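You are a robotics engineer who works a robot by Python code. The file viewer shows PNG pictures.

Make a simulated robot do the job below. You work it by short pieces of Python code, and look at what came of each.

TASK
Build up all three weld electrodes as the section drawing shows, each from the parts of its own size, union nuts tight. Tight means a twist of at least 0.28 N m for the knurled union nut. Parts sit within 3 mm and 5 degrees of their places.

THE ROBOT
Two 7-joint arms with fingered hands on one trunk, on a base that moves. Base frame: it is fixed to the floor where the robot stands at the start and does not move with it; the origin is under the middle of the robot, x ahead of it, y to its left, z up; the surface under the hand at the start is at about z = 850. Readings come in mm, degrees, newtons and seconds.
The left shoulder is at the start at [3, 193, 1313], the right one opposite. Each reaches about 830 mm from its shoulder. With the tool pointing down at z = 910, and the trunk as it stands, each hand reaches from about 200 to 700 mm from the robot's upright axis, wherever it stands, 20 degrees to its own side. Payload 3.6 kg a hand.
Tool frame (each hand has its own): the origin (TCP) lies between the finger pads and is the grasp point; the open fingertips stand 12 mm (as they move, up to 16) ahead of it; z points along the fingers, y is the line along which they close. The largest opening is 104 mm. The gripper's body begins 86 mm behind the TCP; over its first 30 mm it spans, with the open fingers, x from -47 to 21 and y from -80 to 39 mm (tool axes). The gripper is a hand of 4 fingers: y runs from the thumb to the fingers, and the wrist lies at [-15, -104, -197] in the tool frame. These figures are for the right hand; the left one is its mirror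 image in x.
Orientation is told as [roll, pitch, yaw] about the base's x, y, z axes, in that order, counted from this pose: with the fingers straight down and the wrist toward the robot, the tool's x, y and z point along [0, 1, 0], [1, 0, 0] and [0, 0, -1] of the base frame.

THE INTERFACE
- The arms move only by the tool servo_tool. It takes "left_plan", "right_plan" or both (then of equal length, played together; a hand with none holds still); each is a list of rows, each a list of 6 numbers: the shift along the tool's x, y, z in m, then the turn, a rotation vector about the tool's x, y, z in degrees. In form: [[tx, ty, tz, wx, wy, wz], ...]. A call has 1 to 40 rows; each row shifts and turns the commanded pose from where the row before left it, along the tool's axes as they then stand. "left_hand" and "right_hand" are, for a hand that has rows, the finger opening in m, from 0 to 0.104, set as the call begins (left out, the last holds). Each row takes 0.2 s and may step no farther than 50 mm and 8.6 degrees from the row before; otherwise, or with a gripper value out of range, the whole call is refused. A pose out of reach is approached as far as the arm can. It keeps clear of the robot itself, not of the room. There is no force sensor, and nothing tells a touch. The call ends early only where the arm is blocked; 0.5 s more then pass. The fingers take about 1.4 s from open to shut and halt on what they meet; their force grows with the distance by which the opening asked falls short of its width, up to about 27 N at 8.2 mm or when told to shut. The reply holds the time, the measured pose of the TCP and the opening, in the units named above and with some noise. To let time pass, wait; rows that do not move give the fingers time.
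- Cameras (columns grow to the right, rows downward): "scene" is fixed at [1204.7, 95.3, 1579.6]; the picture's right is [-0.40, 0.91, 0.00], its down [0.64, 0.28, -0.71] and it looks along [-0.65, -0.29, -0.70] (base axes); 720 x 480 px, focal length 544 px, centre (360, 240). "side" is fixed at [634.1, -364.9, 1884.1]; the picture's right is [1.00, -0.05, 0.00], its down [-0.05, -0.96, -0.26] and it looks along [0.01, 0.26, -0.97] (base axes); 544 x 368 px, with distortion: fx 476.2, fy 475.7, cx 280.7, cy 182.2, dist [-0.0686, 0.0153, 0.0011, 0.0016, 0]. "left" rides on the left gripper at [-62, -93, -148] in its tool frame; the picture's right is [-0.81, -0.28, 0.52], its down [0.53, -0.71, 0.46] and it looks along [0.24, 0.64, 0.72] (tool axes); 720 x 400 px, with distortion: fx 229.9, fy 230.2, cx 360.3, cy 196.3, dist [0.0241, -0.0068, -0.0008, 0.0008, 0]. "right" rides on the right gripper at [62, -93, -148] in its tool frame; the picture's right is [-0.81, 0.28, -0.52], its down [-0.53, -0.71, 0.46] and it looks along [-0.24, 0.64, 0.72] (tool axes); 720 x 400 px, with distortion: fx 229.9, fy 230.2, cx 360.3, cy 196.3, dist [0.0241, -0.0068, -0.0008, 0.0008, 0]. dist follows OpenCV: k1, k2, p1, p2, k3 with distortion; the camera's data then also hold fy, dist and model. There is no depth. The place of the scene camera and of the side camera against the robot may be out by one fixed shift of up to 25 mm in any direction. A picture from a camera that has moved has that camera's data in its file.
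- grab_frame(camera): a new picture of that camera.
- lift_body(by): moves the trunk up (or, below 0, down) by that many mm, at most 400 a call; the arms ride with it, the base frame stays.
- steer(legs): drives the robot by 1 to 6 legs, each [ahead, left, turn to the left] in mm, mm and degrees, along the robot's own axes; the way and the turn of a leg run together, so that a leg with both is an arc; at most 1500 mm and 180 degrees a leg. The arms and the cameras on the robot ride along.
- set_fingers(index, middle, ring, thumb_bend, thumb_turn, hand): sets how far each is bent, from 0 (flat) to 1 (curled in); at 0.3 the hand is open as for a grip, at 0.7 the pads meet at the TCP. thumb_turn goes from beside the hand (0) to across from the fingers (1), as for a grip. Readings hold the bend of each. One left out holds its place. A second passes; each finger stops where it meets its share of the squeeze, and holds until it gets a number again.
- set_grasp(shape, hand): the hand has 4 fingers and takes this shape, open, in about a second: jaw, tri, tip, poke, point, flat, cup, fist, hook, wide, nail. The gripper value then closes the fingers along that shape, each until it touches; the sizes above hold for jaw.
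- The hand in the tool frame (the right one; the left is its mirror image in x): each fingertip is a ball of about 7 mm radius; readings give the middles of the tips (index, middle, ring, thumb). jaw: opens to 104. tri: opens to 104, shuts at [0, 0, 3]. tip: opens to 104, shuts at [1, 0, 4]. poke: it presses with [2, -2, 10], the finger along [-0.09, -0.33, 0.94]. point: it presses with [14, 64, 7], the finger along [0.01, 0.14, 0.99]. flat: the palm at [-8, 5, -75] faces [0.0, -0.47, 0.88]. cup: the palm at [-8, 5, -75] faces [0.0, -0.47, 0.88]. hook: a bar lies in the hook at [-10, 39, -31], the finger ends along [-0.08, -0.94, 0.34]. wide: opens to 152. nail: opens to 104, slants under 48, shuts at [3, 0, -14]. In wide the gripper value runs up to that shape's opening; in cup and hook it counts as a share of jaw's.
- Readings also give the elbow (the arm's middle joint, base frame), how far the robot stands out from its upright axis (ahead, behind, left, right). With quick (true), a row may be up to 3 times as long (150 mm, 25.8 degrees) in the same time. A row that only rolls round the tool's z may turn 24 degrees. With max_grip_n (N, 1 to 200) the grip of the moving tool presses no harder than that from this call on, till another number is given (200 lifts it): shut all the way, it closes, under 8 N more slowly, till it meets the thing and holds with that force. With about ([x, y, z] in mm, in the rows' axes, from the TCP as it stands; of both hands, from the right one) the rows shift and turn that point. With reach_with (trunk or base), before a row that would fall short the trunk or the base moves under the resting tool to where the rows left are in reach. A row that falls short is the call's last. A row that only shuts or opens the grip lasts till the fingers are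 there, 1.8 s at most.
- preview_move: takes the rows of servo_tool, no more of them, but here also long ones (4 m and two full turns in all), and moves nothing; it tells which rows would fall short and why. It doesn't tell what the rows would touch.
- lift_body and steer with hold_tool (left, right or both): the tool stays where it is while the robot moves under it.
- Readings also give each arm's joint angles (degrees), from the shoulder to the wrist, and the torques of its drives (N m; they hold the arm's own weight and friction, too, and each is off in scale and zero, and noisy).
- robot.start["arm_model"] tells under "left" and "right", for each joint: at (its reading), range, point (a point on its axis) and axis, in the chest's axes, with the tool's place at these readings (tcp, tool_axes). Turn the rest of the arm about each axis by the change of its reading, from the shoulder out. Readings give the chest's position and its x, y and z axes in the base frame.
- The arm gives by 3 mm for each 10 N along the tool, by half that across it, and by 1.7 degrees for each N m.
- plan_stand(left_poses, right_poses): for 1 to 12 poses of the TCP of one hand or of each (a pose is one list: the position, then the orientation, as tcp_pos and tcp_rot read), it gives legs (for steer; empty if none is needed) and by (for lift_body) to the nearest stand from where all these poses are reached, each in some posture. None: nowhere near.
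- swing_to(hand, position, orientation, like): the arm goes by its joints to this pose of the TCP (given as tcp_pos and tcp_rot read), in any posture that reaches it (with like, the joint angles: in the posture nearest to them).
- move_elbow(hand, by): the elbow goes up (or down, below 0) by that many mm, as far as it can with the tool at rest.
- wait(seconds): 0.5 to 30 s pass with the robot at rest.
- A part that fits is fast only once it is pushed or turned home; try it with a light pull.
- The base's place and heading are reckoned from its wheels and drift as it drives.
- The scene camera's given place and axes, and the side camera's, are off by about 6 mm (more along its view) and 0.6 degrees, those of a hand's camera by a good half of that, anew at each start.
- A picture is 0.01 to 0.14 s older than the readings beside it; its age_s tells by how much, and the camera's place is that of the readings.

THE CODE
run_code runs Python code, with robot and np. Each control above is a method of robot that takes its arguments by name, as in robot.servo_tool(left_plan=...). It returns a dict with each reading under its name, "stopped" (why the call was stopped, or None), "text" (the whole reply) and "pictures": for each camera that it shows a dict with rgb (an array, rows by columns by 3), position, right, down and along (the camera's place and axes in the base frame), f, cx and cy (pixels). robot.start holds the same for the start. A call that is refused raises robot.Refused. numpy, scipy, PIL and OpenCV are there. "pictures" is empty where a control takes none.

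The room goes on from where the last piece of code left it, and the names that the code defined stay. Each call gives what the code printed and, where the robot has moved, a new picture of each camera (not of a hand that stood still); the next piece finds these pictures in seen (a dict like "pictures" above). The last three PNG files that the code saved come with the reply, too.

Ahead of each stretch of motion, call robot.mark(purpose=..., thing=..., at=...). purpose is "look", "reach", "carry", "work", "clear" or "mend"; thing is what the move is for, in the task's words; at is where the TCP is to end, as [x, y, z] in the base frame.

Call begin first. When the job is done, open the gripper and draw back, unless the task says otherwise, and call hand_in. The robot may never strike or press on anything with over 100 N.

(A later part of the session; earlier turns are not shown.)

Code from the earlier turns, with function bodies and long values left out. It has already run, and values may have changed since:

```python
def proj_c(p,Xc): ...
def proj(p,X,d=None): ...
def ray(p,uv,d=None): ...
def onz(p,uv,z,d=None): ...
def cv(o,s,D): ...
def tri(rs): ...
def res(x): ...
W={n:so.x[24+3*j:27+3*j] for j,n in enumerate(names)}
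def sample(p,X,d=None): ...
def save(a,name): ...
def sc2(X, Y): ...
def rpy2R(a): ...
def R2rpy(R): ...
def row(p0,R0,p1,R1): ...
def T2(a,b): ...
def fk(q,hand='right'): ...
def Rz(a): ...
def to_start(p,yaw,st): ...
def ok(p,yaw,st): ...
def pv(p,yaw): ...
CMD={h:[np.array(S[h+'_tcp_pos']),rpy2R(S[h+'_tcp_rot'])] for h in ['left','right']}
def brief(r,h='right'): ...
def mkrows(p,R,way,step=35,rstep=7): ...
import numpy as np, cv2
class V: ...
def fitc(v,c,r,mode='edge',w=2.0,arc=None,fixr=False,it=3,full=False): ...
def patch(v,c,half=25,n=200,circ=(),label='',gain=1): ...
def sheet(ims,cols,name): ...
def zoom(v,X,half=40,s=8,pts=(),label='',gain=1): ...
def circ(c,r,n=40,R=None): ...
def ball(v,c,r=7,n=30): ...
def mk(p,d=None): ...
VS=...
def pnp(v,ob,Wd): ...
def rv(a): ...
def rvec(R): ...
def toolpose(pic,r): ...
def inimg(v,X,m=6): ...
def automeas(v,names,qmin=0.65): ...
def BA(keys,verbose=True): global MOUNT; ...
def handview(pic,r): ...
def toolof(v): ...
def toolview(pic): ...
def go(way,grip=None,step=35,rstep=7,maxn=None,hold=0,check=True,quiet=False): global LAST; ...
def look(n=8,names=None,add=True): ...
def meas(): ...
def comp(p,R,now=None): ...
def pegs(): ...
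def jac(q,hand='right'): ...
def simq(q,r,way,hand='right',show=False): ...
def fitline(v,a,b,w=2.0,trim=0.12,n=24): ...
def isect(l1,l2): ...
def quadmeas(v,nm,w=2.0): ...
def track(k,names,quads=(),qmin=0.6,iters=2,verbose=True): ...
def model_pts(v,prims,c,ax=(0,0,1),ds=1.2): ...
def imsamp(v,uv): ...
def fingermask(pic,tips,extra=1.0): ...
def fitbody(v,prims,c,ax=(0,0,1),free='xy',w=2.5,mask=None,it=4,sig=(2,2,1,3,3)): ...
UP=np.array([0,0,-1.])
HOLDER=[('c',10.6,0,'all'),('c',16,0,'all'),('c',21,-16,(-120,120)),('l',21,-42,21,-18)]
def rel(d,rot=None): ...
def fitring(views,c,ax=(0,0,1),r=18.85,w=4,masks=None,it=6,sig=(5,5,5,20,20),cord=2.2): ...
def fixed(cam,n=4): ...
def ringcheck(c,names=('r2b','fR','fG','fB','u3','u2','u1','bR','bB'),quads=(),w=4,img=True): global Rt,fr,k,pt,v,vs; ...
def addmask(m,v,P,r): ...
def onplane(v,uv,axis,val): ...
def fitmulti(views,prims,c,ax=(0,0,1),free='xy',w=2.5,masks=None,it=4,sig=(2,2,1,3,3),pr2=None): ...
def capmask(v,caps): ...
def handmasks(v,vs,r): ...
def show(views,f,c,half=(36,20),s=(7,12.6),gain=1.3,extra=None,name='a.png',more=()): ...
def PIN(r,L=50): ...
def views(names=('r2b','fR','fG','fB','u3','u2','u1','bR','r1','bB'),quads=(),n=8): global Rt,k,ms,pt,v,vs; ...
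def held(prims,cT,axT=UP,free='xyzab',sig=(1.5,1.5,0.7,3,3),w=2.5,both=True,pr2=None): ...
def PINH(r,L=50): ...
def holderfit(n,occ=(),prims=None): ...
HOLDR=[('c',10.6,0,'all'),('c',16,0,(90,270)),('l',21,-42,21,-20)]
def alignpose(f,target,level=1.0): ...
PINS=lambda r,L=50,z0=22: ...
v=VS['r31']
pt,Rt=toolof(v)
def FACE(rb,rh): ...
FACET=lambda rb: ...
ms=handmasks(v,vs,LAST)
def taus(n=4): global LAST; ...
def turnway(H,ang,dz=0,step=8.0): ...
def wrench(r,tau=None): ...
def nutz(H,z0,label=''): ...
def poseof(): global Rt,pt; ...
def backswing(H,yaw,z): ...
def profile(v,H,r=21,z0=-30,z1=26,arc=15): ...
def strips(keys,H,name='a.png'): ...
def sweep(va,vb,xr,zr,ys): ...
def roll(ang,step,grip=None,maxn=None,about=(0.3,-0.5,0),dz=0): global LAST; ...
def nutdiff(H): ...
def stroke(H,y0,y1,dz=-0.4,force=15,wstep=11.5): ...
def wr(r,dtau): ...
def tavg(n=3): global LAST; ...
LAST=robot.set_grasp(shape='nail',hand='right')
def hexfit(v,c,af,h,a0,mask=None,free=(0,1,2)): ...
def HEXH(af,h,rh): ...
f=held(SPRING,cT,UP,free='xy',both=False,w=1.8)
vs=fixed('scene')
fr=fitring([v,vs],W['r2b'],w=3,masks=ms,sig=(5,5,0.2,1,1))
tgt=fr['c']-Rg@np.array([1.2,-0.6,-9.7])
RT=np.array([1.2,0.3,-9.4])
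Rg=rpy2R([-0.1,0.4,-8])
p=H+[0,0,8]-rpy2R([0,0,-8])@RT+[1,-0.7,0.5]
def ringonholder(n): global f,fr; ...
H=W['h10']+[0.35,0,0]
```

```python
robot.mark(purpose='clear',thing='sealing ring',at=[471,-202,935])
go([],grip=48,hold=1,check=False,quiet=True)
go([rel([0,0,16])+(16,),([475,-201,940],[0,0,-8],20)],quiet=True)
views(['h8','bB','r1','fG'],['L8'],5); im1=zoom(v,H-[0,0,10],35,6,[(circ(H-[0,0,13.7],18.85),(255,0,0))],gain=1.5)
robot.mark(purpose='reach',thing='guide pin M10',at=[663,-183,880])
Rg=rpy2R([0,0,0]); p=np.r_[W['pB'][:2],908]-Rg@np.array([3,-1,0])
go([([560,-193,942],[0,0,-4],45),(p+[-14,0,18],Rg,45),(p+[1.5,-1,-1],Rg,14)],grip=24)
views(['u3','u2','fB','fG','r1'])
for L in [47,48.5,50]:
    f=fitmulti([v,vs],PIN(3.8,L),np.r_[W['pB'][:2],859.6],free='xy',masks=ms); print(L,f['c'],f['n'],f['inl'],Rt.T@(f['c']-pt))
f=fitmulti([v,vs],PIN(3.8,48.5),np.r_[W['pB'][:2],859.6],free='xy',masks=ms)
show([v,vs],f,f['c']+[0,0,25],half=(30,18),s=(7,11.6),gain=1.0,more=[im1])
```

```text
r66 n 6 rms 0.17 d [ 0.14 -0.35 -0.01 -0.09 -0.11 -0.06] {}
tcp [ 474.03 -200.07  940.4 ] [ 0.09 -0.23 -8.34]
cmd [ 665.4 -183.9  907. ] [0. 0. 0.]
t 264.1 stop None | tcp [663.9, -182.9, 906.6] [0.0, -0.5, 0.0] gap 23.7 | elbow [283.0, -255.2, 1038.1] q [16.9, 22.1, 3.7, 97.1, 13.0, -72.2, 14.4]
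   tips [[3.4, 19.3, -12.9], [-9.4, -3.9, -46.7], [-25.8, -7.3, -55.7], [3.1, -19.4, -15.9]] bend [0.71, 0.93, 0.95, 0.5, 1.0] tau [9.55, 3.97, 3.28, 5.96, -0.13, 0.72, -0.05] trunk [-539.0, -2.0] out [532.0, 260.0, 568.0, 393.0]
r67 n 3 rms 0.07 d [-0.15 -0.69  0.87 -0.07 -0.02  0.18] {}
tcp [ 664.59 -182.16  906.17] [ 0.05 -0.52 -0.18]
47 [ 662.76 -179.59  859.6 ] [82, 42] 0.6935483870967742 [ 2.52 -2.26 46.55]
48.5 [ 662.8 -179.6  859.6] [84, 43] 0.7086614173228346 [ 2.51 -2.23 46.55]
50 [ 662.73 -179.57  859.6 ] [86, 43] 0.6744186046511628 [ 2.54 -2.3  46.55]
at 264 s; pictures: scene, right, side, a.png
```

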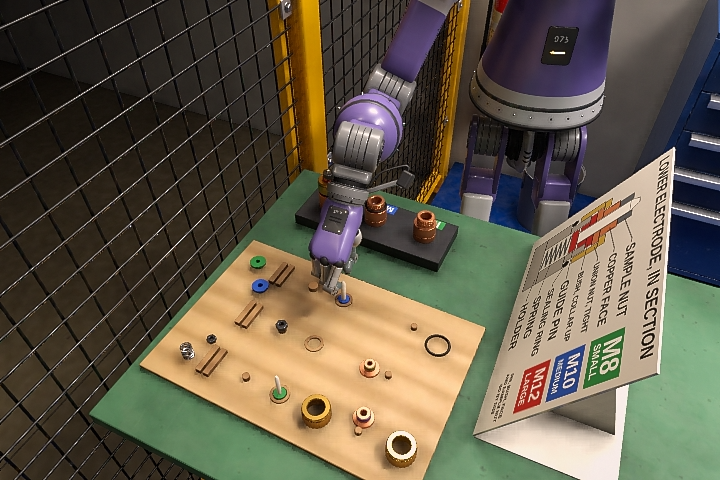

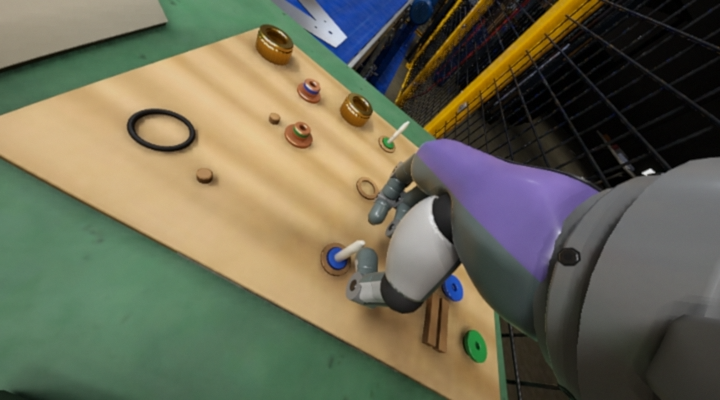

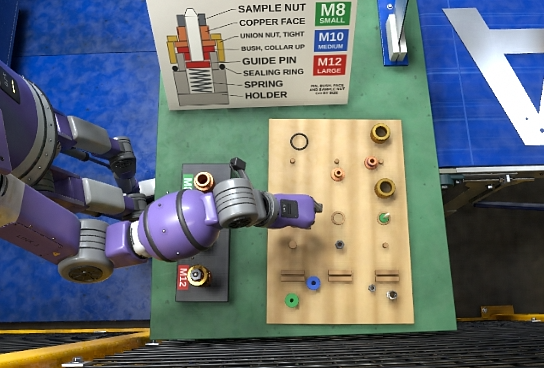

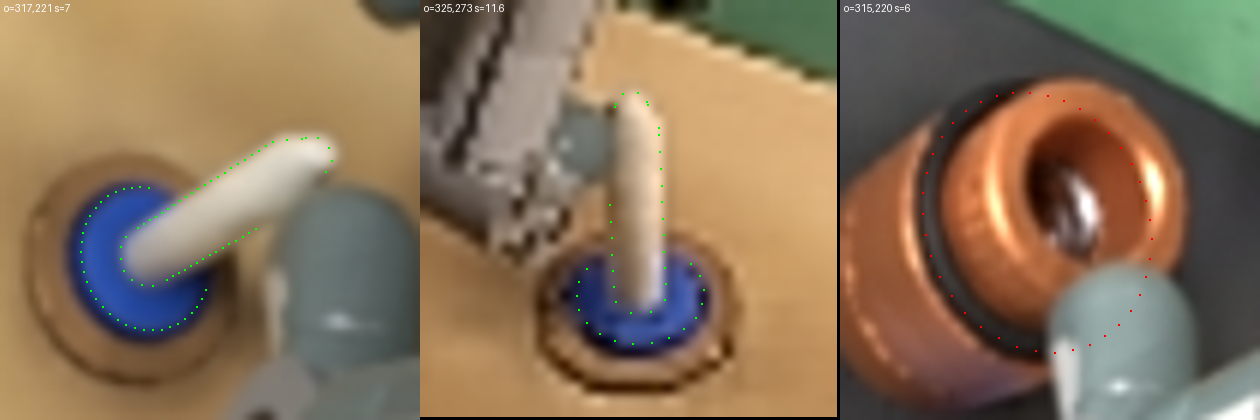

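```python
c=f['c'].copy(); tgt=c-Rg@np.array([3.1,-1.3,20.5]); print(tgt)
go([comp(tgt,Rg,(pt,Rt))],step=12,quiet=True)
go([],grip=0,maxn=5,hold=1,check=False)
views(['u2','fB','fG','r1'],n=4); cT=Rt.T@(c-pt); print('cT at grip',cT)
f=held(PIN(3.8,49.5),cT,UP,free='xyab',both=False); cT=f['cT']; aT=f['aT']
robot.mark(purpose='carry',thing='guide pin M10',at=[472,-204,936])
Rg=rpy2R([0,0.4,10]); p=H+[0,0,6.5]-rpy2R([0,0,10])@cT+[1.5,-1,0.5]
go([rel([0,0,8])+(8,),rel([-4,0,48])+(22,),([600,-190,958],[0,0.3,5],40),([500,-201,964],Rg,40),(p,Rg,15)])
views(['h8','bB','r1','fG'],['L8','L10'])
f=held(PINH(3.8,49.5),cT,aT,free='xyab',sig=(1.5,1.5,0.3,3,3)); print('to go',H-f['c'],f['ax'])
fh=holderfit('h10',[(f['c']+[0,0,2],f['c']+[0,0,4],10.5),(f['c'],f['c']+[0,0,50],5.5)],HOLDR)
show([v,vs],f,f['c']+[0,0,10],gain=1.3,extra=[model_pts(x,HOLDR,H)[0] for x in (v,vs)])
```

```text
[ 664.1 -182.7  880.1]
cmd [ 664.9 -184.4  880.9] [-0.1  0.5  0.2]
t 267.0 stop None | tcp [664.4, -183.7, 879.5] [0.0, -0.2, -0.1] gap 2.4 | elbow [277.1, -254.2, 1034.1] q [16.0, 21.4, 3.2, 93.3, 12.3, -67.9, 13.9]
   tips [[3.9, 6.4, -13.1], [-8.8, -3.6, -54.5], [-24.4, -6.8, -61.4], [2.8, -12.1, -15.0]] bend [0.75, 0.97, 0.99, 0.5, 1.0] tau [9.81, 4.43, 3.32, 6.79, -0.06, 0.38, 0.01] trunk [-539.0, -2.0] out [521.0, 260.0, 568.0, 394.0]
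r68 n 2 rms 0.08 d [ 0.2   0.15 -0.13 -0.12 -0.02  0.17] {}
tcp [ 663.88 -183.95  879.63] [-0.04 -0.21 -0.24]
cT at grip [ 4.36 -1.16 20.03]
held [ 662.1  -179.57  859.6 ] tool [ 4.39 -1.86 20.02] [0.006, -0.027, -1.0] [70] 0.81
cmd [ 475.1 -205.8  955.2] [ 0.   0.4 10. ]
t 269.5 stop None | tcp [473.1, -203.6, 953.5] [0.0, -0.1, 9.8] gap 1.8 | elbow [113.2, -315.7, 1047.7] q [-19.3, 23.5, 20.2, 138.2, 25.9, -78.9, 10.0]
   tips [[3.9, 6.4, -13.1], [-9.1, -2.7, -56.8], [-24.6, -5.2, -63.9], [2.8, -12.1, -15.0]] bend [0.76, 1.0, 1.0, 0.5, 1.0] tau [2.32, 4.48, 3.39, 5.43, -0.04, 0.54, 0.0] trunk [-539.0, -2.0] out [479.0, 260.0, 568.0, 394.0]
r69 n 11 rms 0.17 d [-0.02  0.26  0.64 -0.05  0.03  0.05] {'h8': [0.1, -0.6]}
tcp [ 473.42 -204.17  953.12] [-0.05 -0.09  9.7 ]
held [ 469.06 -200.76  933.09] tool [ 4.11 -3.76 20.02] [0.009, 0.026, -1.0] [80, 37] 0.71
to go [ 1.99 -0.08 -4.86] [0.02 0.01 1.  ]
holder fit-map [ 0.59 -0.26  0.  ] [64] 0.73 tool [ 3.41 -1.62 24.89]
at 270 s; pictures: scene, right, side, a.png
```

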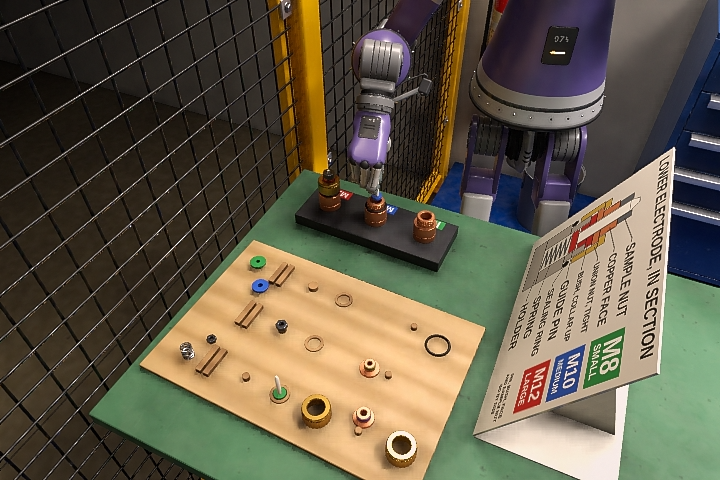

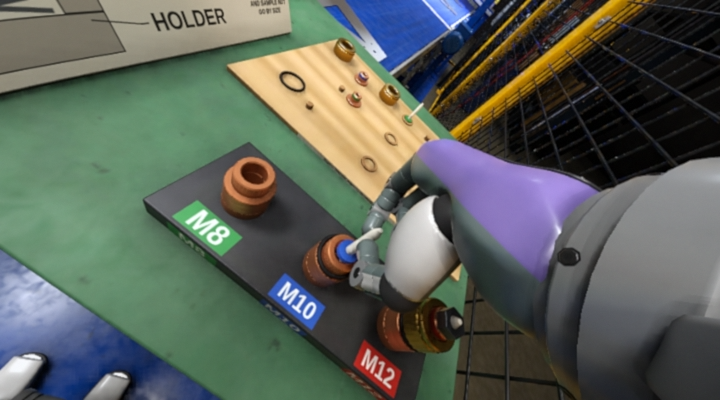

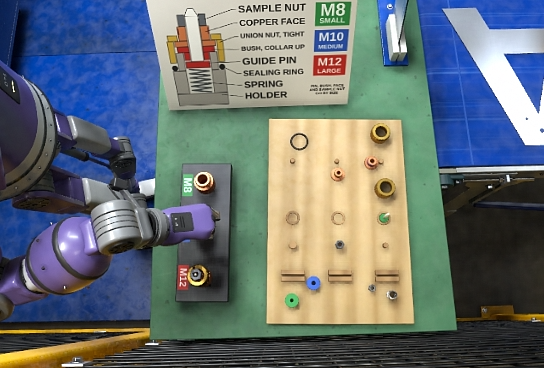

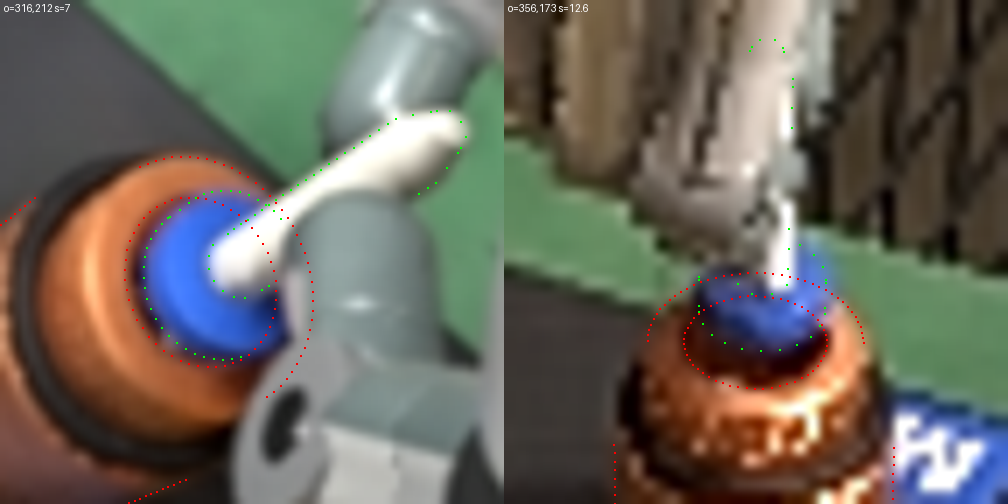

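```python
Ht=H+[0.25,-0.2,0]
go([alignpose(f,Ht+[0,0,2.5])+(3.2,),alignpose(f,Ht+[0,0,-4])+(3.3,),alignpose(f,Ht+[0,0,-12.6])+(4.4,)])
views(['h8','bB','r1','fG'],['L8','L10'],5)
f2=held(PINS(3.8,49.5),f['cT'],f['aT'],sig=(1,1,2,2,2)); print(f2['c']-H,f2['ax'])
show([v,vs],f2,f2['c']+[0,0,25],gain=1.3,half=(30,18),s=(7,11.6))
```

```text
cmd [ 476.9 -206.4  937.8] [ 0.6 -1.  10. ]
t 271.6 stop None | tcp [473.8, -204.6, 937.0] [0.4, -1.5, 9.9] gap 2.2 | elbow [102.1, -312.2, 1048.9] q [-21.1, 21.9, 19.8, 136.2, 25.0, -73.8, 8.4]
   tips [[3.9, 6.4, -13.1], [-9.1, -2.7, -56.8], [-24.6, -5.2, -63.9], [2.8, -12.1, -15.0]] bend [0.76, 1.0, 1.0, 0.5, 1.0] tau [1.91, 4.41, 3.87, 5.86, 0.01, 0.56, -0.02] trunk [-539.0, -2.0] out [479.0, 260.0, 568.0, 389.0]
r70 n 11 rms 0.17 d [ 0.72 -1.33  0.09 -0.11  0.07  0.07] {'h8': [0.2, -0.7]}
tcp [ 474.54 -204.7   937.86] [ 0.33 -1.48  9.68]
held [ 470.62 -200.69  918.71] tool [ 4.49 -3.68 19.09] [0.012, 0.003, -1.0] [26, 11] 0.89
[-0.43  0.14 -9.51] [-0.02  0.    1.  ]
at 272 s; pictures: scene, right, side, a.png
```

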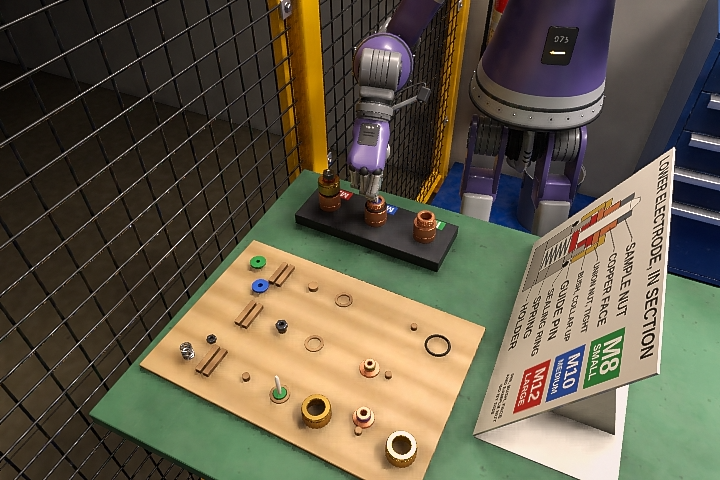

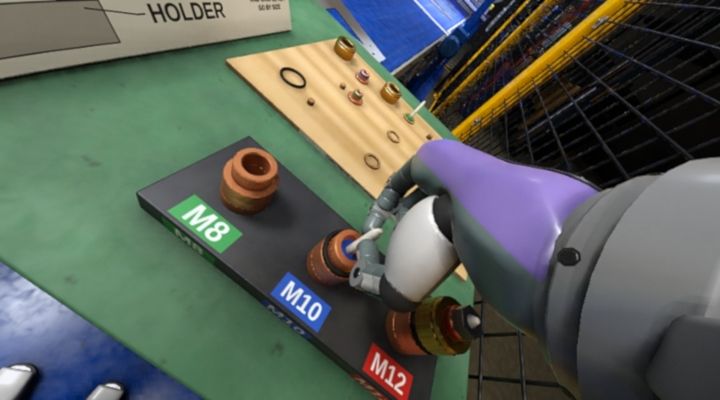

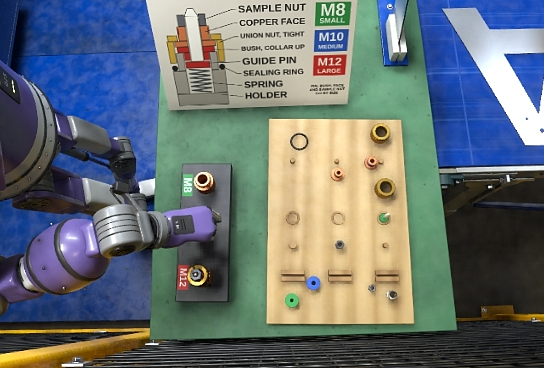

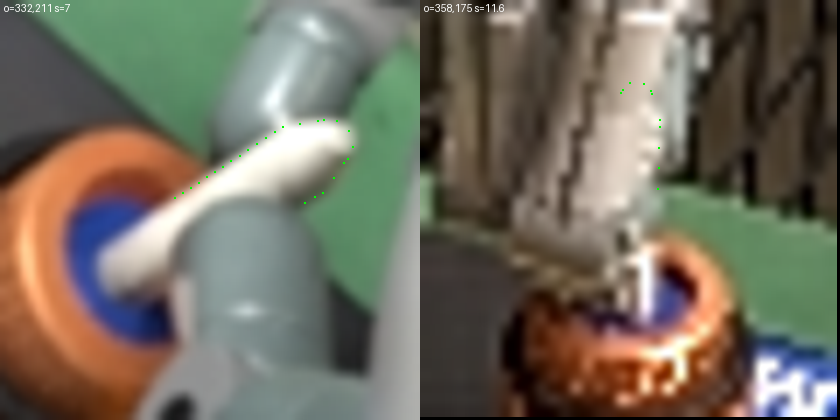

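```python
go([rel([0.5,0,-2.8])],quiet=True)
robot.mark(purpose='clear',thing='guide pin M10',at=[476,-205,972])
go([],grip=24,hold=1,check=False,quiet=True)
go([rel([0,0,18])+(18,),([477,-206,973],[0,0,14],20)],quiet=True)
views(['h8','bB','r1','fG'],['L8','L10'],6)
fp=fitmulti([v,vs],PINS(3.8,49.5,18),H-[0,0,13.3],free='xyzab',masks=ms,sig=(1,1,3,3,3)); print('pin',fp['c']-H,fp['ax'],fp['n'],fp['inl'],'tip',fp['c']+49.5*fp['ax']-H)
show([v,vs],fp,H+[0,0,12],gain=1.3,half=(30,18),s=(7,11.6))
```

```text
r71 n 11 rms 0.16 d [ 0.15 -0.51  0.6  -0.02  0.03  0.02] {'h8': [0.3, -0.5]}
tcp [ 476.17 -204.17  972.78] [ 0.04 -0.35 14.01]
pin [ -0.35  -0.3  -13.21] [0. 0. 1.] [41, 12] 0.7358490566037735 tip [-0.21 -0.28 36.29]
at 275 s; pictures: scene, right, side, a.png
```

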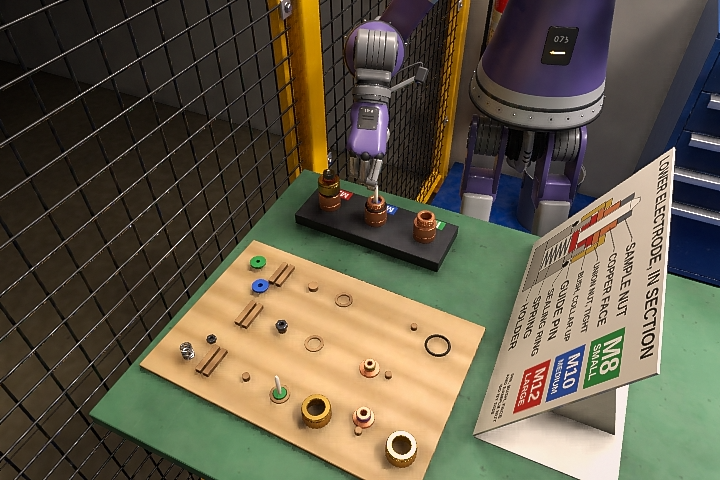

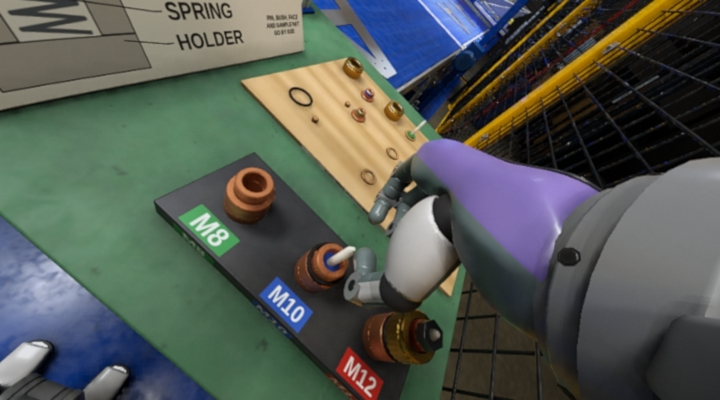

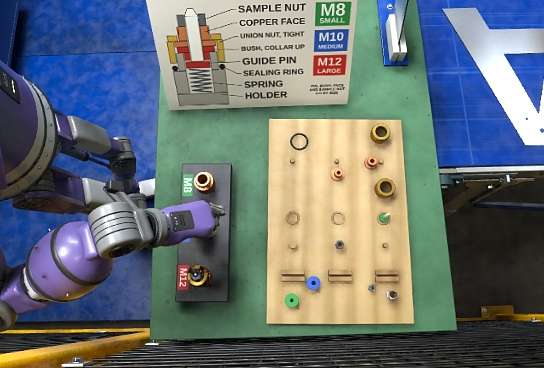

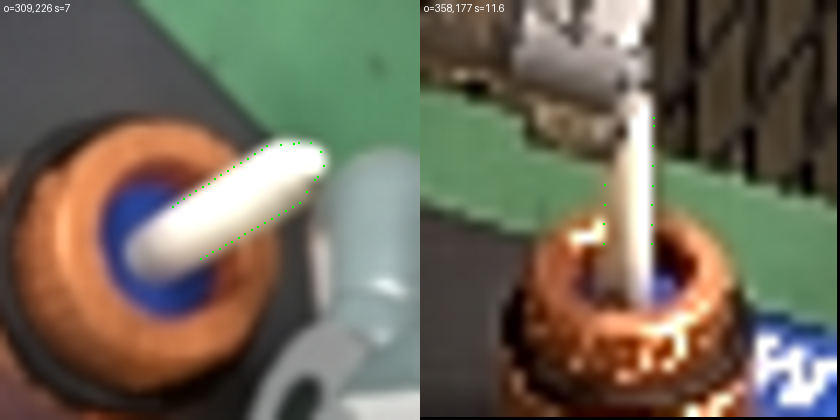

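```python
tipB=fp['c']+49.5*fp['ax']; Rg=rpy2R([0,0,14]); c=W['bB'].copy(); c[2]=868.6
T_=lambda x,y: c+Rg@np.array([x,y,0])
im1=patch(VS['r53'],c,50,400,[(T_(8.7,24.5),6.1),(T_(-8.7,24.5),6.1),(T_(0,-25),7.6)],gain=1.1)
im1.save('b.png')
way=[([520,-225,978],[0,0,14]),([620,-283,955],[0,0,14],42)]
p=np.r_[W['bB'][:2],892]
way2=[(p+[-14,8,26],Rg,35),(p+[1,-1,-1],Rg,14)]
print([np.round(x[1]).tolist() for x in simq(LAST['right_joint angles'],LAST,[w[:2] for w in way+way2])])
```

```text
[[169.0, -344.0, 1060.0], [245.0, -351.0, 1076.0], [299.0, -337.0, 1088.0], [314.0, -327.0, 1089.0]]
at 275 s; pictures: b.png
```

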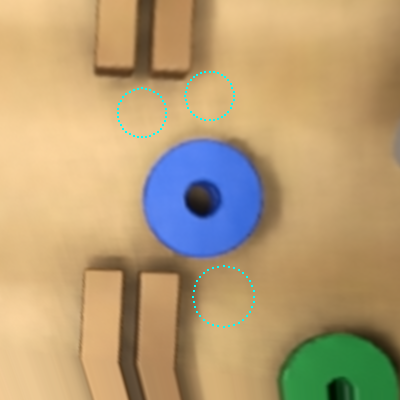

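```python
robot.mark(purpose='reach',thing='bush M10',at=[698,-324,872])
way=[([520,-222,976],[0,0,5]),([620,-275,950],[0,0,-2],42)]
print([np.round(x[1]).tolist() for x in simq(LAST['right_joint angles'],LAST,[w[:2] for w in way+way2])])
go(way,quiet=True)
LAST=robot.set_grasp(shape='tri',hand='right')
go([(p+[-14,8,26],[0,0,8],28),(p+[1,-1,-1],Rg,10)],grip=35)
views(['u3','fB','fG','r1','bG'])
BUSHB=[('c',14.1,12,(80,280)),('c',14.1,7.3,'near'),('c',4.5,12,'all')]
f=fitmulti([v],BUSHB,np.r_[W['bB'][:2],859.1],free='xy',masks=ms); print(f['c'],W['bB'],f['n'],f['inl'],Rt.T@(f['c']-pt))
show([v],f,f['c']+[0,0,12])
```

```text
[[169.0, -325.0, 1047.0], [243.0, -321.0, 1054.0], [299.0, -335.0, 1087.0], [314.0, -326.0, 1089.0]]
cmd [ 698.8 -324.5  891. ] [ 0.  0. 14.]
t 281.1 stop None | tcp [695.6, -322.4, 889.6] [-0.1, -0.5, 13.9] gap 35.6 | elbow [308.2, -326.5, 1086.1] q [21.0, 37.8, 9.6, 71.0, 45.3, -59.2, -20.6]
   tips [[9.0, 24.0, 3.5], [-10.1, 24.3, 4.4], [-25.0, -7.0, -55.2], [-0.4, -25.4, 2.6]] bend [0.57, 0.57, 0.95, 0.56, 1.0] tau [10.4, 9.68, 4.86, 5.36, 0.25, 0.58, -0.05] trunk [-539.0, -2.0] out [526.0, 260.0, 568.0, 550.0]
r72 n 2 rms 0.03 d [ 0.97 -0.07  0.13  0.02  0.05 -0.16] {}
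tcp [ 696.71 -323.55  889.94] [-0.28 -0.51 13.98]
[ 698.71 -324.28  859.1 ] [ 697.76 -323.48  870.89] [85] 0.9294117647058824 [-1.04  1.49 30.86]
at 281 s; pictures: scene, right, side, a.png
```

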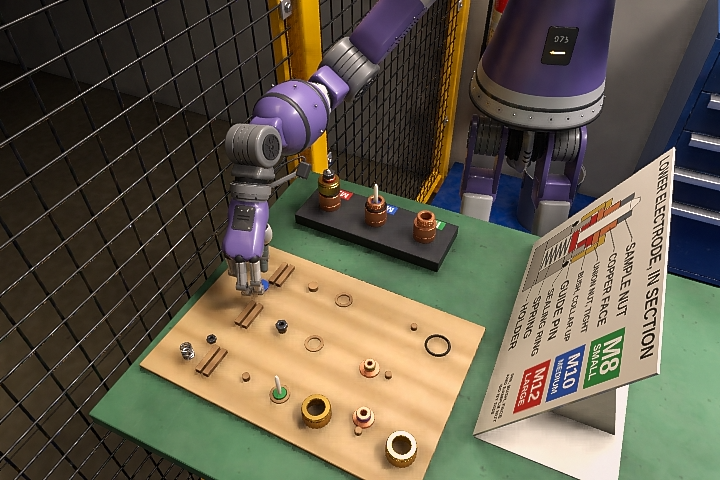

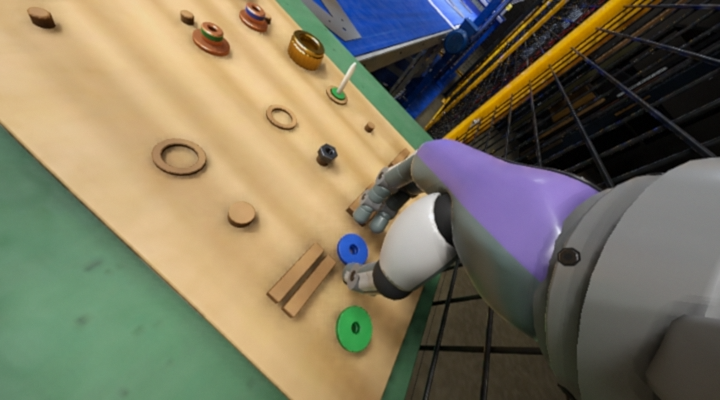

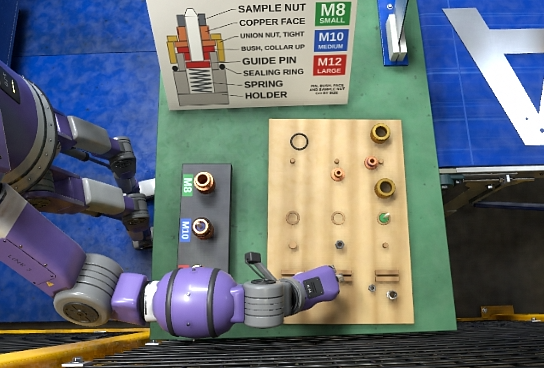

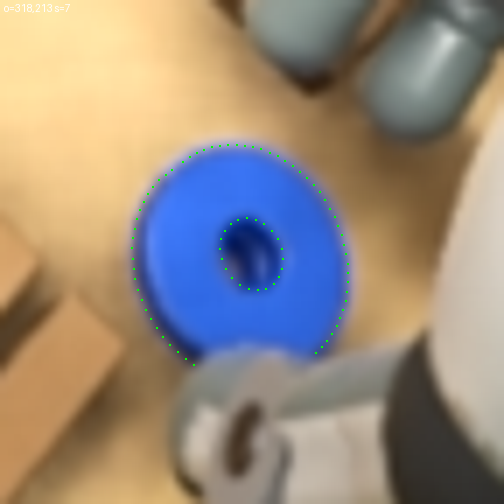

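```python
c=f['c'].copy(); tgt=c+[0,0,9.5]-Rg@np.array([0,0.2,3.6]); print(tgt)
go([comp(tgt,Rg,(pt,Rt))],step=10,quiet=True)
go([],grip=0,maxn=5,hold=1,check=False)
assert 15<LAST['right_finger_gap']<27
views(['u3','fG','bG'],n=4); cT=Rt.T@(c-pt); print('cT at grip',cT)
robot.mark(purpose='carry',thing='bush M10',at=[471,-201,938])
Rg=rpy2R([0,0.4,18]); p=tipB+[0,0,5]-rpy2R([0,0,18])@np.array([-0.4,-0.6,cT[2]])+[1.8,-1,1]
way=[rel([0,0,7])+(7,),([690,-316,915],[0,0.4,8],22),([610,-262,970],[0,0.4,2],42),([505,-210,990],[0,0.4,13],40),(p,Rg,17)]
o=simq(LAST['right_joint angles'],LAST,[w[:2] for w in way]); print([np.round(x[1]).tolist() for x in o],o[-1][0]); assert min(x[1][1] for x in o)>-358
go(way)
views(['h8','r1','fG'],['L8','L10'])
f=held(BUSHB,[-0.4,-0.6,cT[2]],UP,free='xyab',sig=(1.5,1.5,0.1,1.5,1.5),both=False); print('to go',tipB-f['c'],f['ax'])
sheet([zoom(x,f['c']+[0,0,-5],h_,s_,[(model_pts(x,BUSHB,f['c'],f['ax'])[0],(0,255,0)),(model_pts(x,PINS(3.8,49.5,16),fp['c'])[0],(0,255,255))],gain=1.3) for i,(x,h_,s_) in enumerate([(v,38,6),(vs,22,10.4)])],2,'a.png')
```

```text
[ 698.51 -324.33  872.2 ]
cmd [ 700.6 -325.3  873.3] [ 0.3  0.5 14. ]
t 283.1 stop None | tcp [698.6, -323.5, 871.9] [0.4, 0.3, 13.9] gap 24.1 | elbow [316.7, -322.1, 1087.2] q [22.5, 37.0, 8.6, 66.5, 45.8, -57.2, -23.0]
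   tips [[8.7, 16.4, 4.3], [-9.2, 17.1, 4.2], [-24.7, -7.1, -56.3], [-0.5, -19.9, 2.6]] bend [0.62, 0.63, 0.96, 0.6, 1.0] tau [10.31, 9.71, 4.42, 5.55, 0.27, 0.57, -0.02] trunk [-539.0, -2.0] out [522.0, 260.0, 568.0, 553.0]
r73 n 1 rms 0.02 d [ 0.65  0.35 -0.2  -0.04  0.05 -0.03] {}
tcp [ 698.89 -324.26  872.29] [ 0.31  0.24 13.85]
cT at grip [-0.04 -0.13 13.19]
[[318.0, -325.0, 1088.0], [302.0, -331.0, 1083.0], [244.0, -334.0, 1061.0], [168.0, -344.0, 1058.0], [135.0, -347.0, 1063.0]] [-18.19  30.15  23.27 140.32  36.7  -82.3    7.31]
cmd [ 473.1 -201.5  983.7] [ 0.   0.4 18. ]
t 286.5 stop None | tcp [472.0, -200.3, 982.4] [0.1, 0.1, 17.9] gap 21.6 | elbow [132.0, -344.0, 1059.4] q [-18.7, 29.6, 23.1, 140.5, 36.2, -81.7, 7.2]
   tips [[8.7, 16.4, 4.3], [-9.2, 17.1, 4.2], [-24.7, -4.7, -64.5], [-0.5, -19.9, 2.6]] bend [0.62, 0.63, 1.0, 0.61, 1.0] tau [2.29, 5.43, 4.23, 4.86, -0.11, 0.64, -0.1] trunk [-539.0, -2.0] out [479.0, 260.0, 568.0, 427.0]
r74 n 11 rms 0.12 d [-0.17 -0.12 -0.39  0.   -0.01  0.08] {}
tcp [ 471.61 -199.87  982.87] [ 0.14  0.07 17.8 ]
held [ 471.77 -199.64  969.68] tool [ 0.13  0.23 13.19] [0.014, 0.011, -1.0] [81] 0.69
to go [-0.93 -1.47 -5.16] [0.01 0.01 1.  ]
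at 286 s; pictures: scene, right, side, a.png
```

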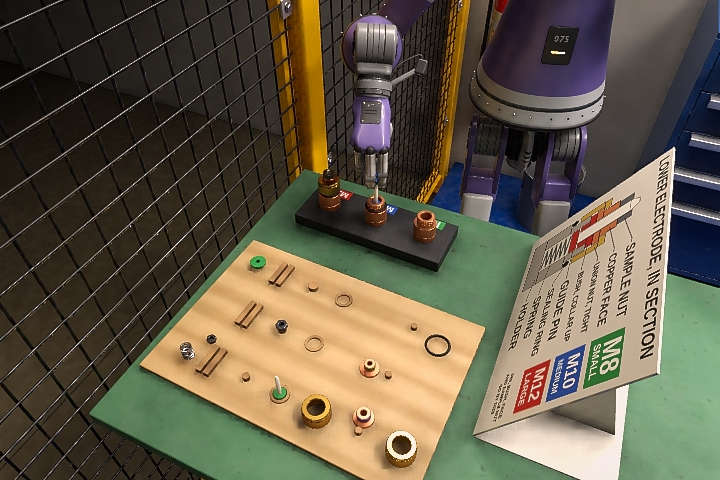

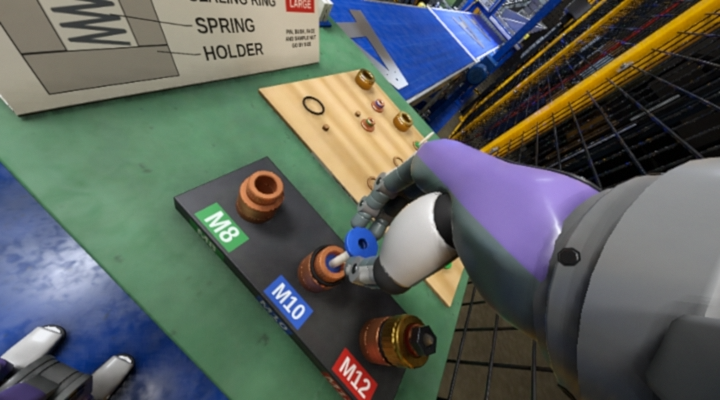

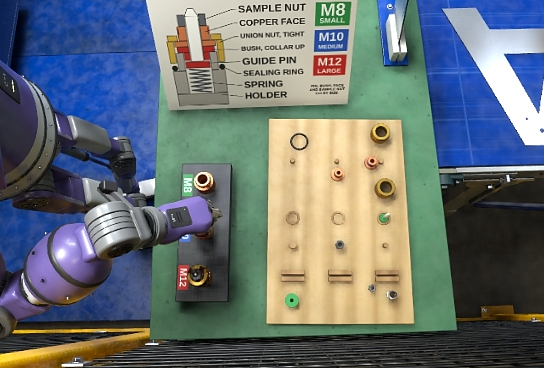

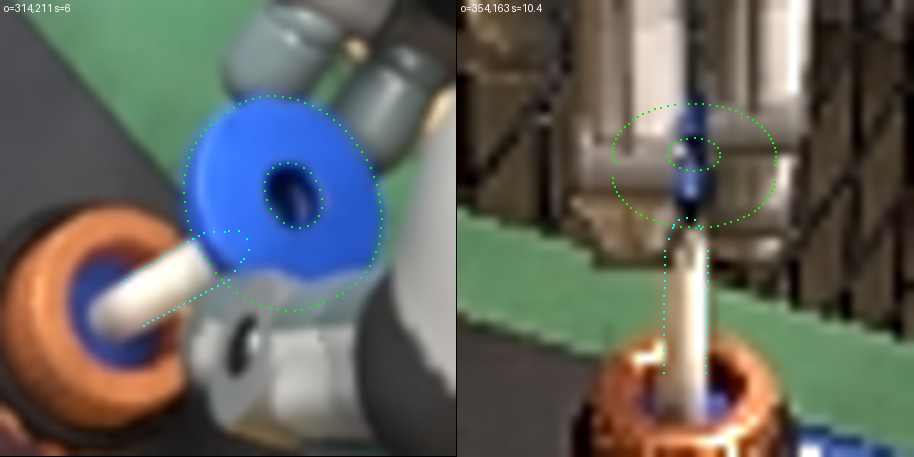

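```python
def relook(names,quads,n=5):
    """new tool pose by the landmarks; the held part rides with the tool"""
    global f
    aT=Rt.T@f['ax']; views(names,quads,n); f=dict(f); f['c']=pt+Rt@f['cT']; f['ax']=Rt@aT
LM10=(['h8','r1','fG'],['L8','L10'])
go([alignpose(f,tipB+[0,0,1],0.5)+(4.2,),alignpose(f,tipB+[0,0,-12],0.5)+(4.4,),alignpose(f,H+[0,-0.1,3],0.5)+(7.2,)],quiet=True)
relook(*LM10); print('off',f['c']-H)
go([alignpose(f,H+[0,0,0.8],0)+(3,),alignpose(f,H+[0,0,-3.1],0)+(2.5,)])
k=look(4); tv=toolview(VS[k].pic); im1=zoom(tv,[0,0,5],30,7,gain=1.3)
robot.mark(purpose='clear',thing='bush M10',at=[473,-202,983])
go([],grip=36,hold=1,check=False,quiet=True)
go([rel([0,0,20])+(20,),([474,-202,984],[0,0,18],26)],quiet=True)
views(*LM10,6)
cb=H-[0,0,7]
fb=fitmulti([v,vs],BUSHB[:2],cb,free='xyz',masks=ms,sig=(0.5,0.5,2,1,1)); print('bush',fb['c']-H,fb['n'],fb['inl'])
sheet([im1]+[zoom(x,H+[0,0,5],h_,s_,[(model_pts(x,BUSHB[:2],cb)[0],(0,255,0))],gain=1.3) for x,h_,s_ in [(v,30,7),(vs,18,11.6)]],3,'a.png')
```

```text
r75 n 10 rms 0.16 d [-0.29 -0.19  0.55 -0.09 -0.06  0.02] {'h8': [0.2, -0.6]}
tcp [ 471.63 -201.26  944.36] [ 0.17 -0.42 17.84]
off [ 0.84 -0.16  2.95]
cmd [ 471.5 -202.8  939.2] [ 0.3  0.1 18. ]
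t 289.4 stop None | tcp [471.0, -201.3, 938.5] [0.1, -0.5, 17.9] gap 20.9 | elbow [106.0, -330.7, 1056.0] q [-21.8, 25.6, 20.8, 135.4, 32.6, -73.0, 2.3]
   tips [[8.7, 16.4, 4.3], [-9.2, 17.1, 4.2], [-24.7, -4.7, -64.5], [1.5, -19.9, 2.8]] bend [0.62, 0.63, 1.0, 0.62, 1.0] tau [0.09, 4.18, 3.66, 5.33, 0.05, 0.24, -0.06] trunk [-539.0, -2.0] out [479.0, 260.0, 567.0, 405.0]
r77 n 11 rms 0.15 d [ 0.26 -0.59 -0.07 -0.01  0.03  0.05] {}
tcp [ 472.69 -200.01  982.83] [ 0.08 -0.46 17.81]
bush [-0.08  0.43 -6.7 ] [59, 35] 0.723404255319149
at 292 s; pictures: scene, right, side, a.png
```

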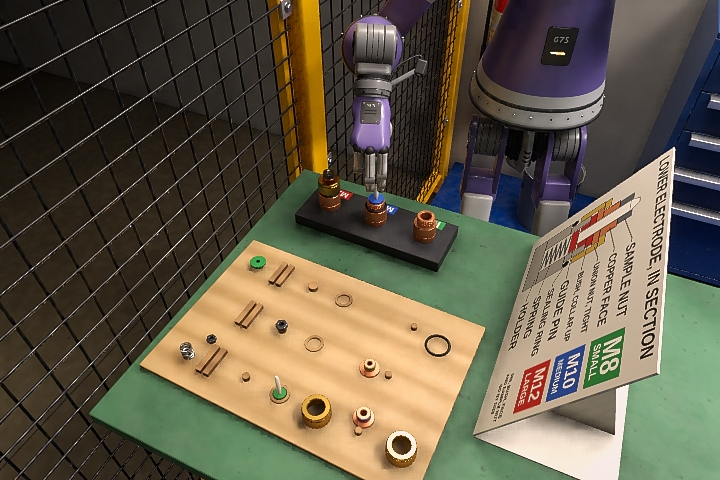

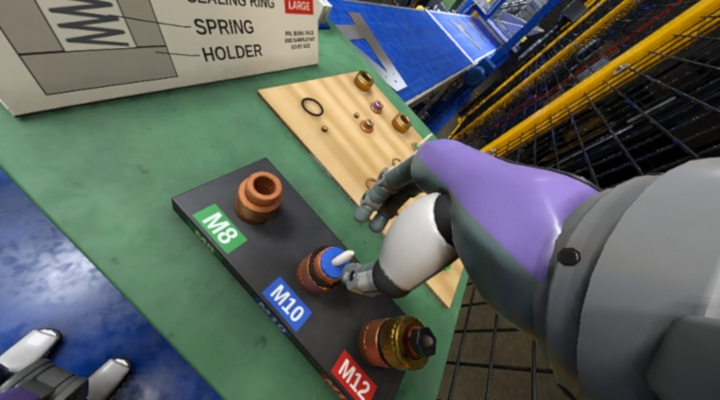

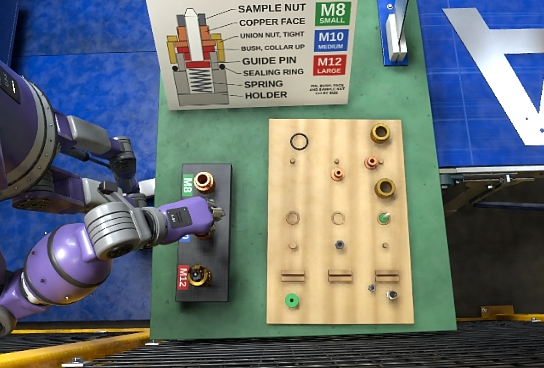

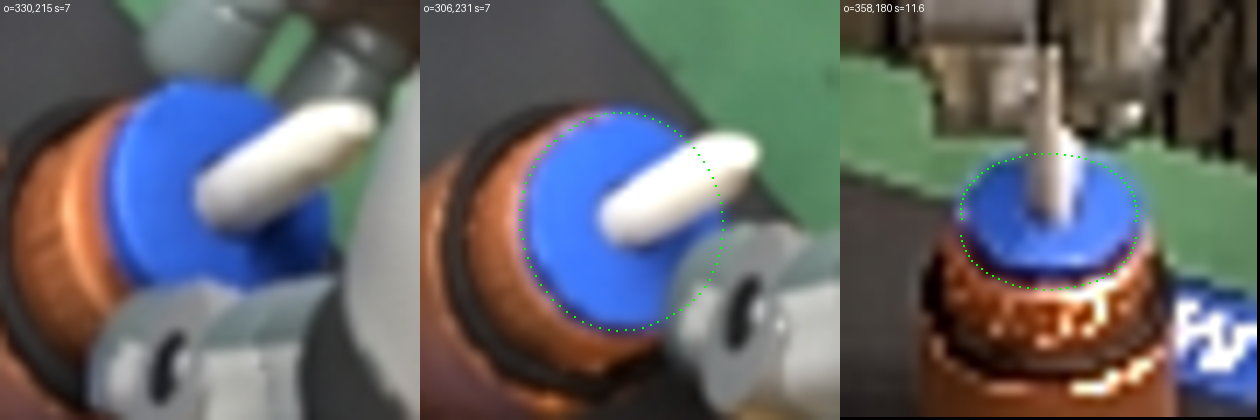

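```python
def clearance(el,wr_,tops):
    """gap between the forearm (62 mm radius) and the tops of the stacks"""
    out=[]
    for t in tops:
        d=wr_-el; s=np.clip((t-el)@d/(d@d),0,1); out.append(np.linalg.norm(el+s*d-t)-62)
    return np.round(out)
TOPS=[W['h12']+[0,0,37],W['h10']+[0,0,37],W['h8']+[0,0,37]]
def armnow(r=None):
    r=r or LAST; ca=np.array(r['chest axes']).T; cp=np.array(r['chest position']); _,_,pts,_=fk(r['right_joint angles']); P_=pts@ca.T+cp
    print('shoulder',np.round(P_[1]),'elbow',np.round(P_[3]),'wrist',np.round(P_[5]),'pitch %.1f'%np.degrees(np.arcsin(-ca[2,0])),'clear',clearance(P_[3],P_[5],TOPS))
def trunk(by):
    global LAST
    pm=meas()[0]; r=robot.lift_body(by=by); LAST=r; brief(r); armnow(); print('left',r['left_tcp_pos'],r['left_elbow'])
    if r['stopped']: print(r['text'].split('\n')[-1])
    # commanded pose, from the preview of a null row
    t=robot.preview_move(right_plan=[[0]*6]); ft=np.array(t['right fingertips at the last pose, as now bent (base frame)']); tp=np.array(r['right_fingertips'])
    pc=(ft-tp@CMD['right'][1].T).mean(0); guess=CMD['right'][0]+[0,0,by]; print('cmd by preview',pc,'guess',guess)
    CMD['right'][0]=guess if np.abs(pc-guess).max()<2.5 else pc
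    return r
robot.mark(purpose='reach',thing='copper face M10',at=[848,-63,875])
way=[([520,-185,986],[0,0,14]),([680,-125,984],[0,0,6],48),([810,-74,980],[0,0,0],45),([836,-65,978],[0,0,0],20)]
go(way,grip=34); armnow()
trunk(-75)
```

```text
cmd [836. -65. 978.] [0. 0. 0.]
t 294.6 stop None | tcp [833.5, -63.1, 980.3] [-0.2, -0.3, 0.0] gap 33.5 | elbow [450.5, -146.5, 1166.6] q [62.0, 11.5, -12.7, 43.3, 6.6, -61.9, 17.4]
   tips [[8.5, 23.8, 3.9], [-8.5, 24.0, 3.7], [-25.1, -6.0, -55.3], [-0.2, -25.2, 3.8]] bend [0.57, 0.57, 0.95, 0.57, 1.0] tau [18.63, 1.05, 1.88, 7.24, -0.23, 0.64, 0.1] trunk [-539.0, -2.0] out [724.0, 260.0, 568.0, 325.0]
shoulder [ 173. -163. 1314.] elbow [ 448. -147. 1165.] wrist [ 729.  -78. 1177.] pitch 6.2 clear [191. 146. 143.]
t 296.0 stop None | tcp [832.5, -65.5, 898.1] [0.0, 0.2, 0.0] gap 33.5 | elbow [458.5, -148.2, 1027.2] q [63.5, 11.7, -5.5, 67.3, 3.2, -73.3, 15.6]
   tips [[8.5, 23.8, 3.9], [-8.5, 24.0, 3.7], [-25.1, -6.0, -55.3], [-0.2, -25.2, 3.8]] bend [0.57, 0.57, 0.95, 0.57, 1.0] tau [16.06, 0.95, 1.56, 7.04, -0.04, 0.72, -0.04] trunk [-464.0, 73.0] out [723.0, 260.0, 555.0, 326.0]
shoulder [ 221. -151. 1236.] elbow [ 455. -150. 1028.] wrist [ 728.  -80. 1094.] pitch 21.4 clear [102.  21.  19.]
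left [403.7, 586.6, 1085.1] [-8.7, 492.2, 1330.9]
cmd by preview [833.85 -64.17 901.28] guess [836. -65. 903.]
at 296 s; pictures: scene, right, left, side
```

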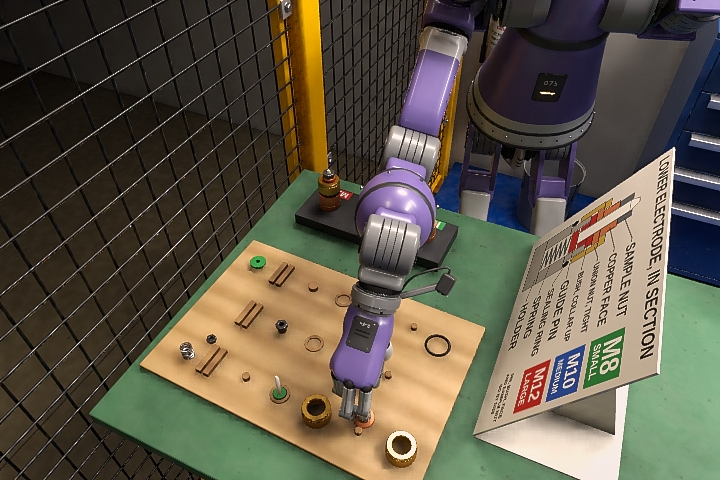

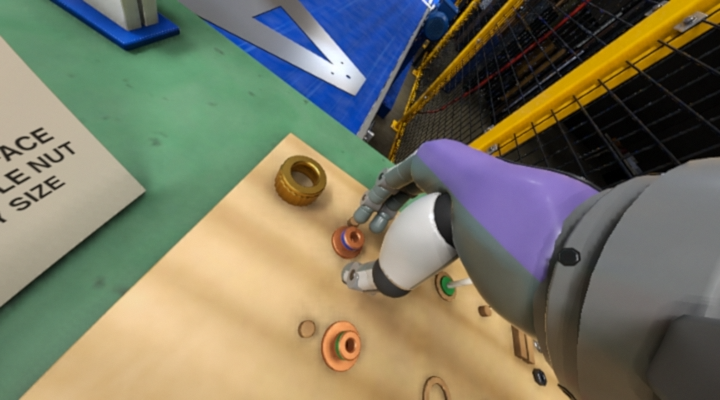

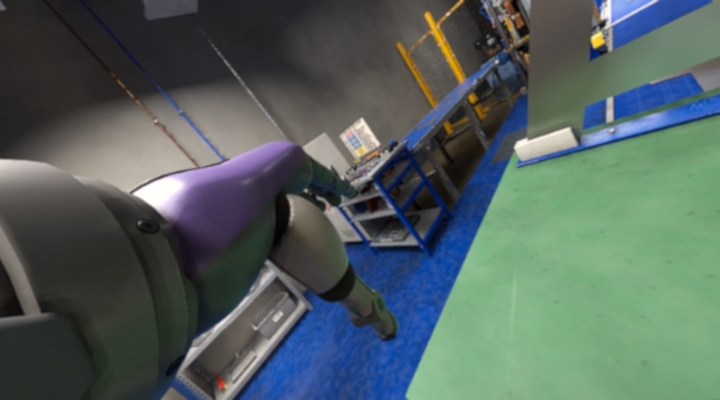

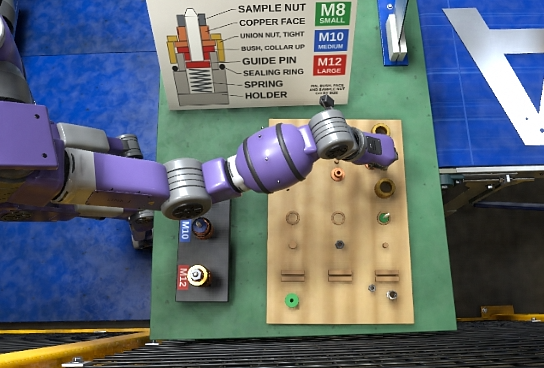

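```python
import glob,os
brief(LAST); armnow()
views(['fG','fB','u2','u3','r1'],[])
f=fitmulti([v,vs],FACE(10,4.5),W['fB']-[0,0,17],masks=ms,free='xy'); print(f['c'],f['n'],f['inl'],'tool',Rt.T@(f['c']-pt))
show([v,vs],f,f['c']+[0,0,8],half=(50,30),s=(5,8.3))
from PIL import Image
Image.fromarray(np.clip(v.im,0,255).astype(np.uint8)).resize((1440,800),Image.BICUBIC).save('b.png')
Image.fromarray(np.clip(vs.im,0,255).astype(np.uint8)).resize((1440,960),Image.BICUBIC).save('c.png')
```

```text
t 296.0 stop None | tcp [832.5, -65.5, 898.1] [0.0, 0.2, 0.0] gap 33.5 | elbow [458.5, -148.2, 1027.2] q [63.5, 11.7, -5.5, 67.3, 3.2, -73.3, 15.6]
   tips [[8.5, 23.8, 3.9], [-8.5, 24.0, 3.7], [-25.1, -6.0, -55.3], [-0.2, -25.2, 3.8]] bend [0.57, 0.57, 0.95, 0.57, 1.0] tau [16.06, 0.95, 1.56, 7.04, -0.04, 0.72, -0.04] trunk [-464.0, 73.0] out [723.0, 260.0, 555.0, 326.0]
shoulder [ 221. -151. 1236.] elbow [ 455. -150. 1028.] wrist [ 728.  -80. 1094.] pitch 21.4 clear [102.  21.  19.]
r78 n 2 rms 0.14 d [-0.76 -0.7   0.12  0.07  0.01  0.56] {}
tcp [833.67 -63.79 898.03] [ 0.31 -0.04 -0.45]
[848.01 -62.79 858.86] [96, 26] 0.7950819672131147 tool [ 0.9  14.3  39.18]
at 296 s; pictures: a.png, b.png, c.png
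```

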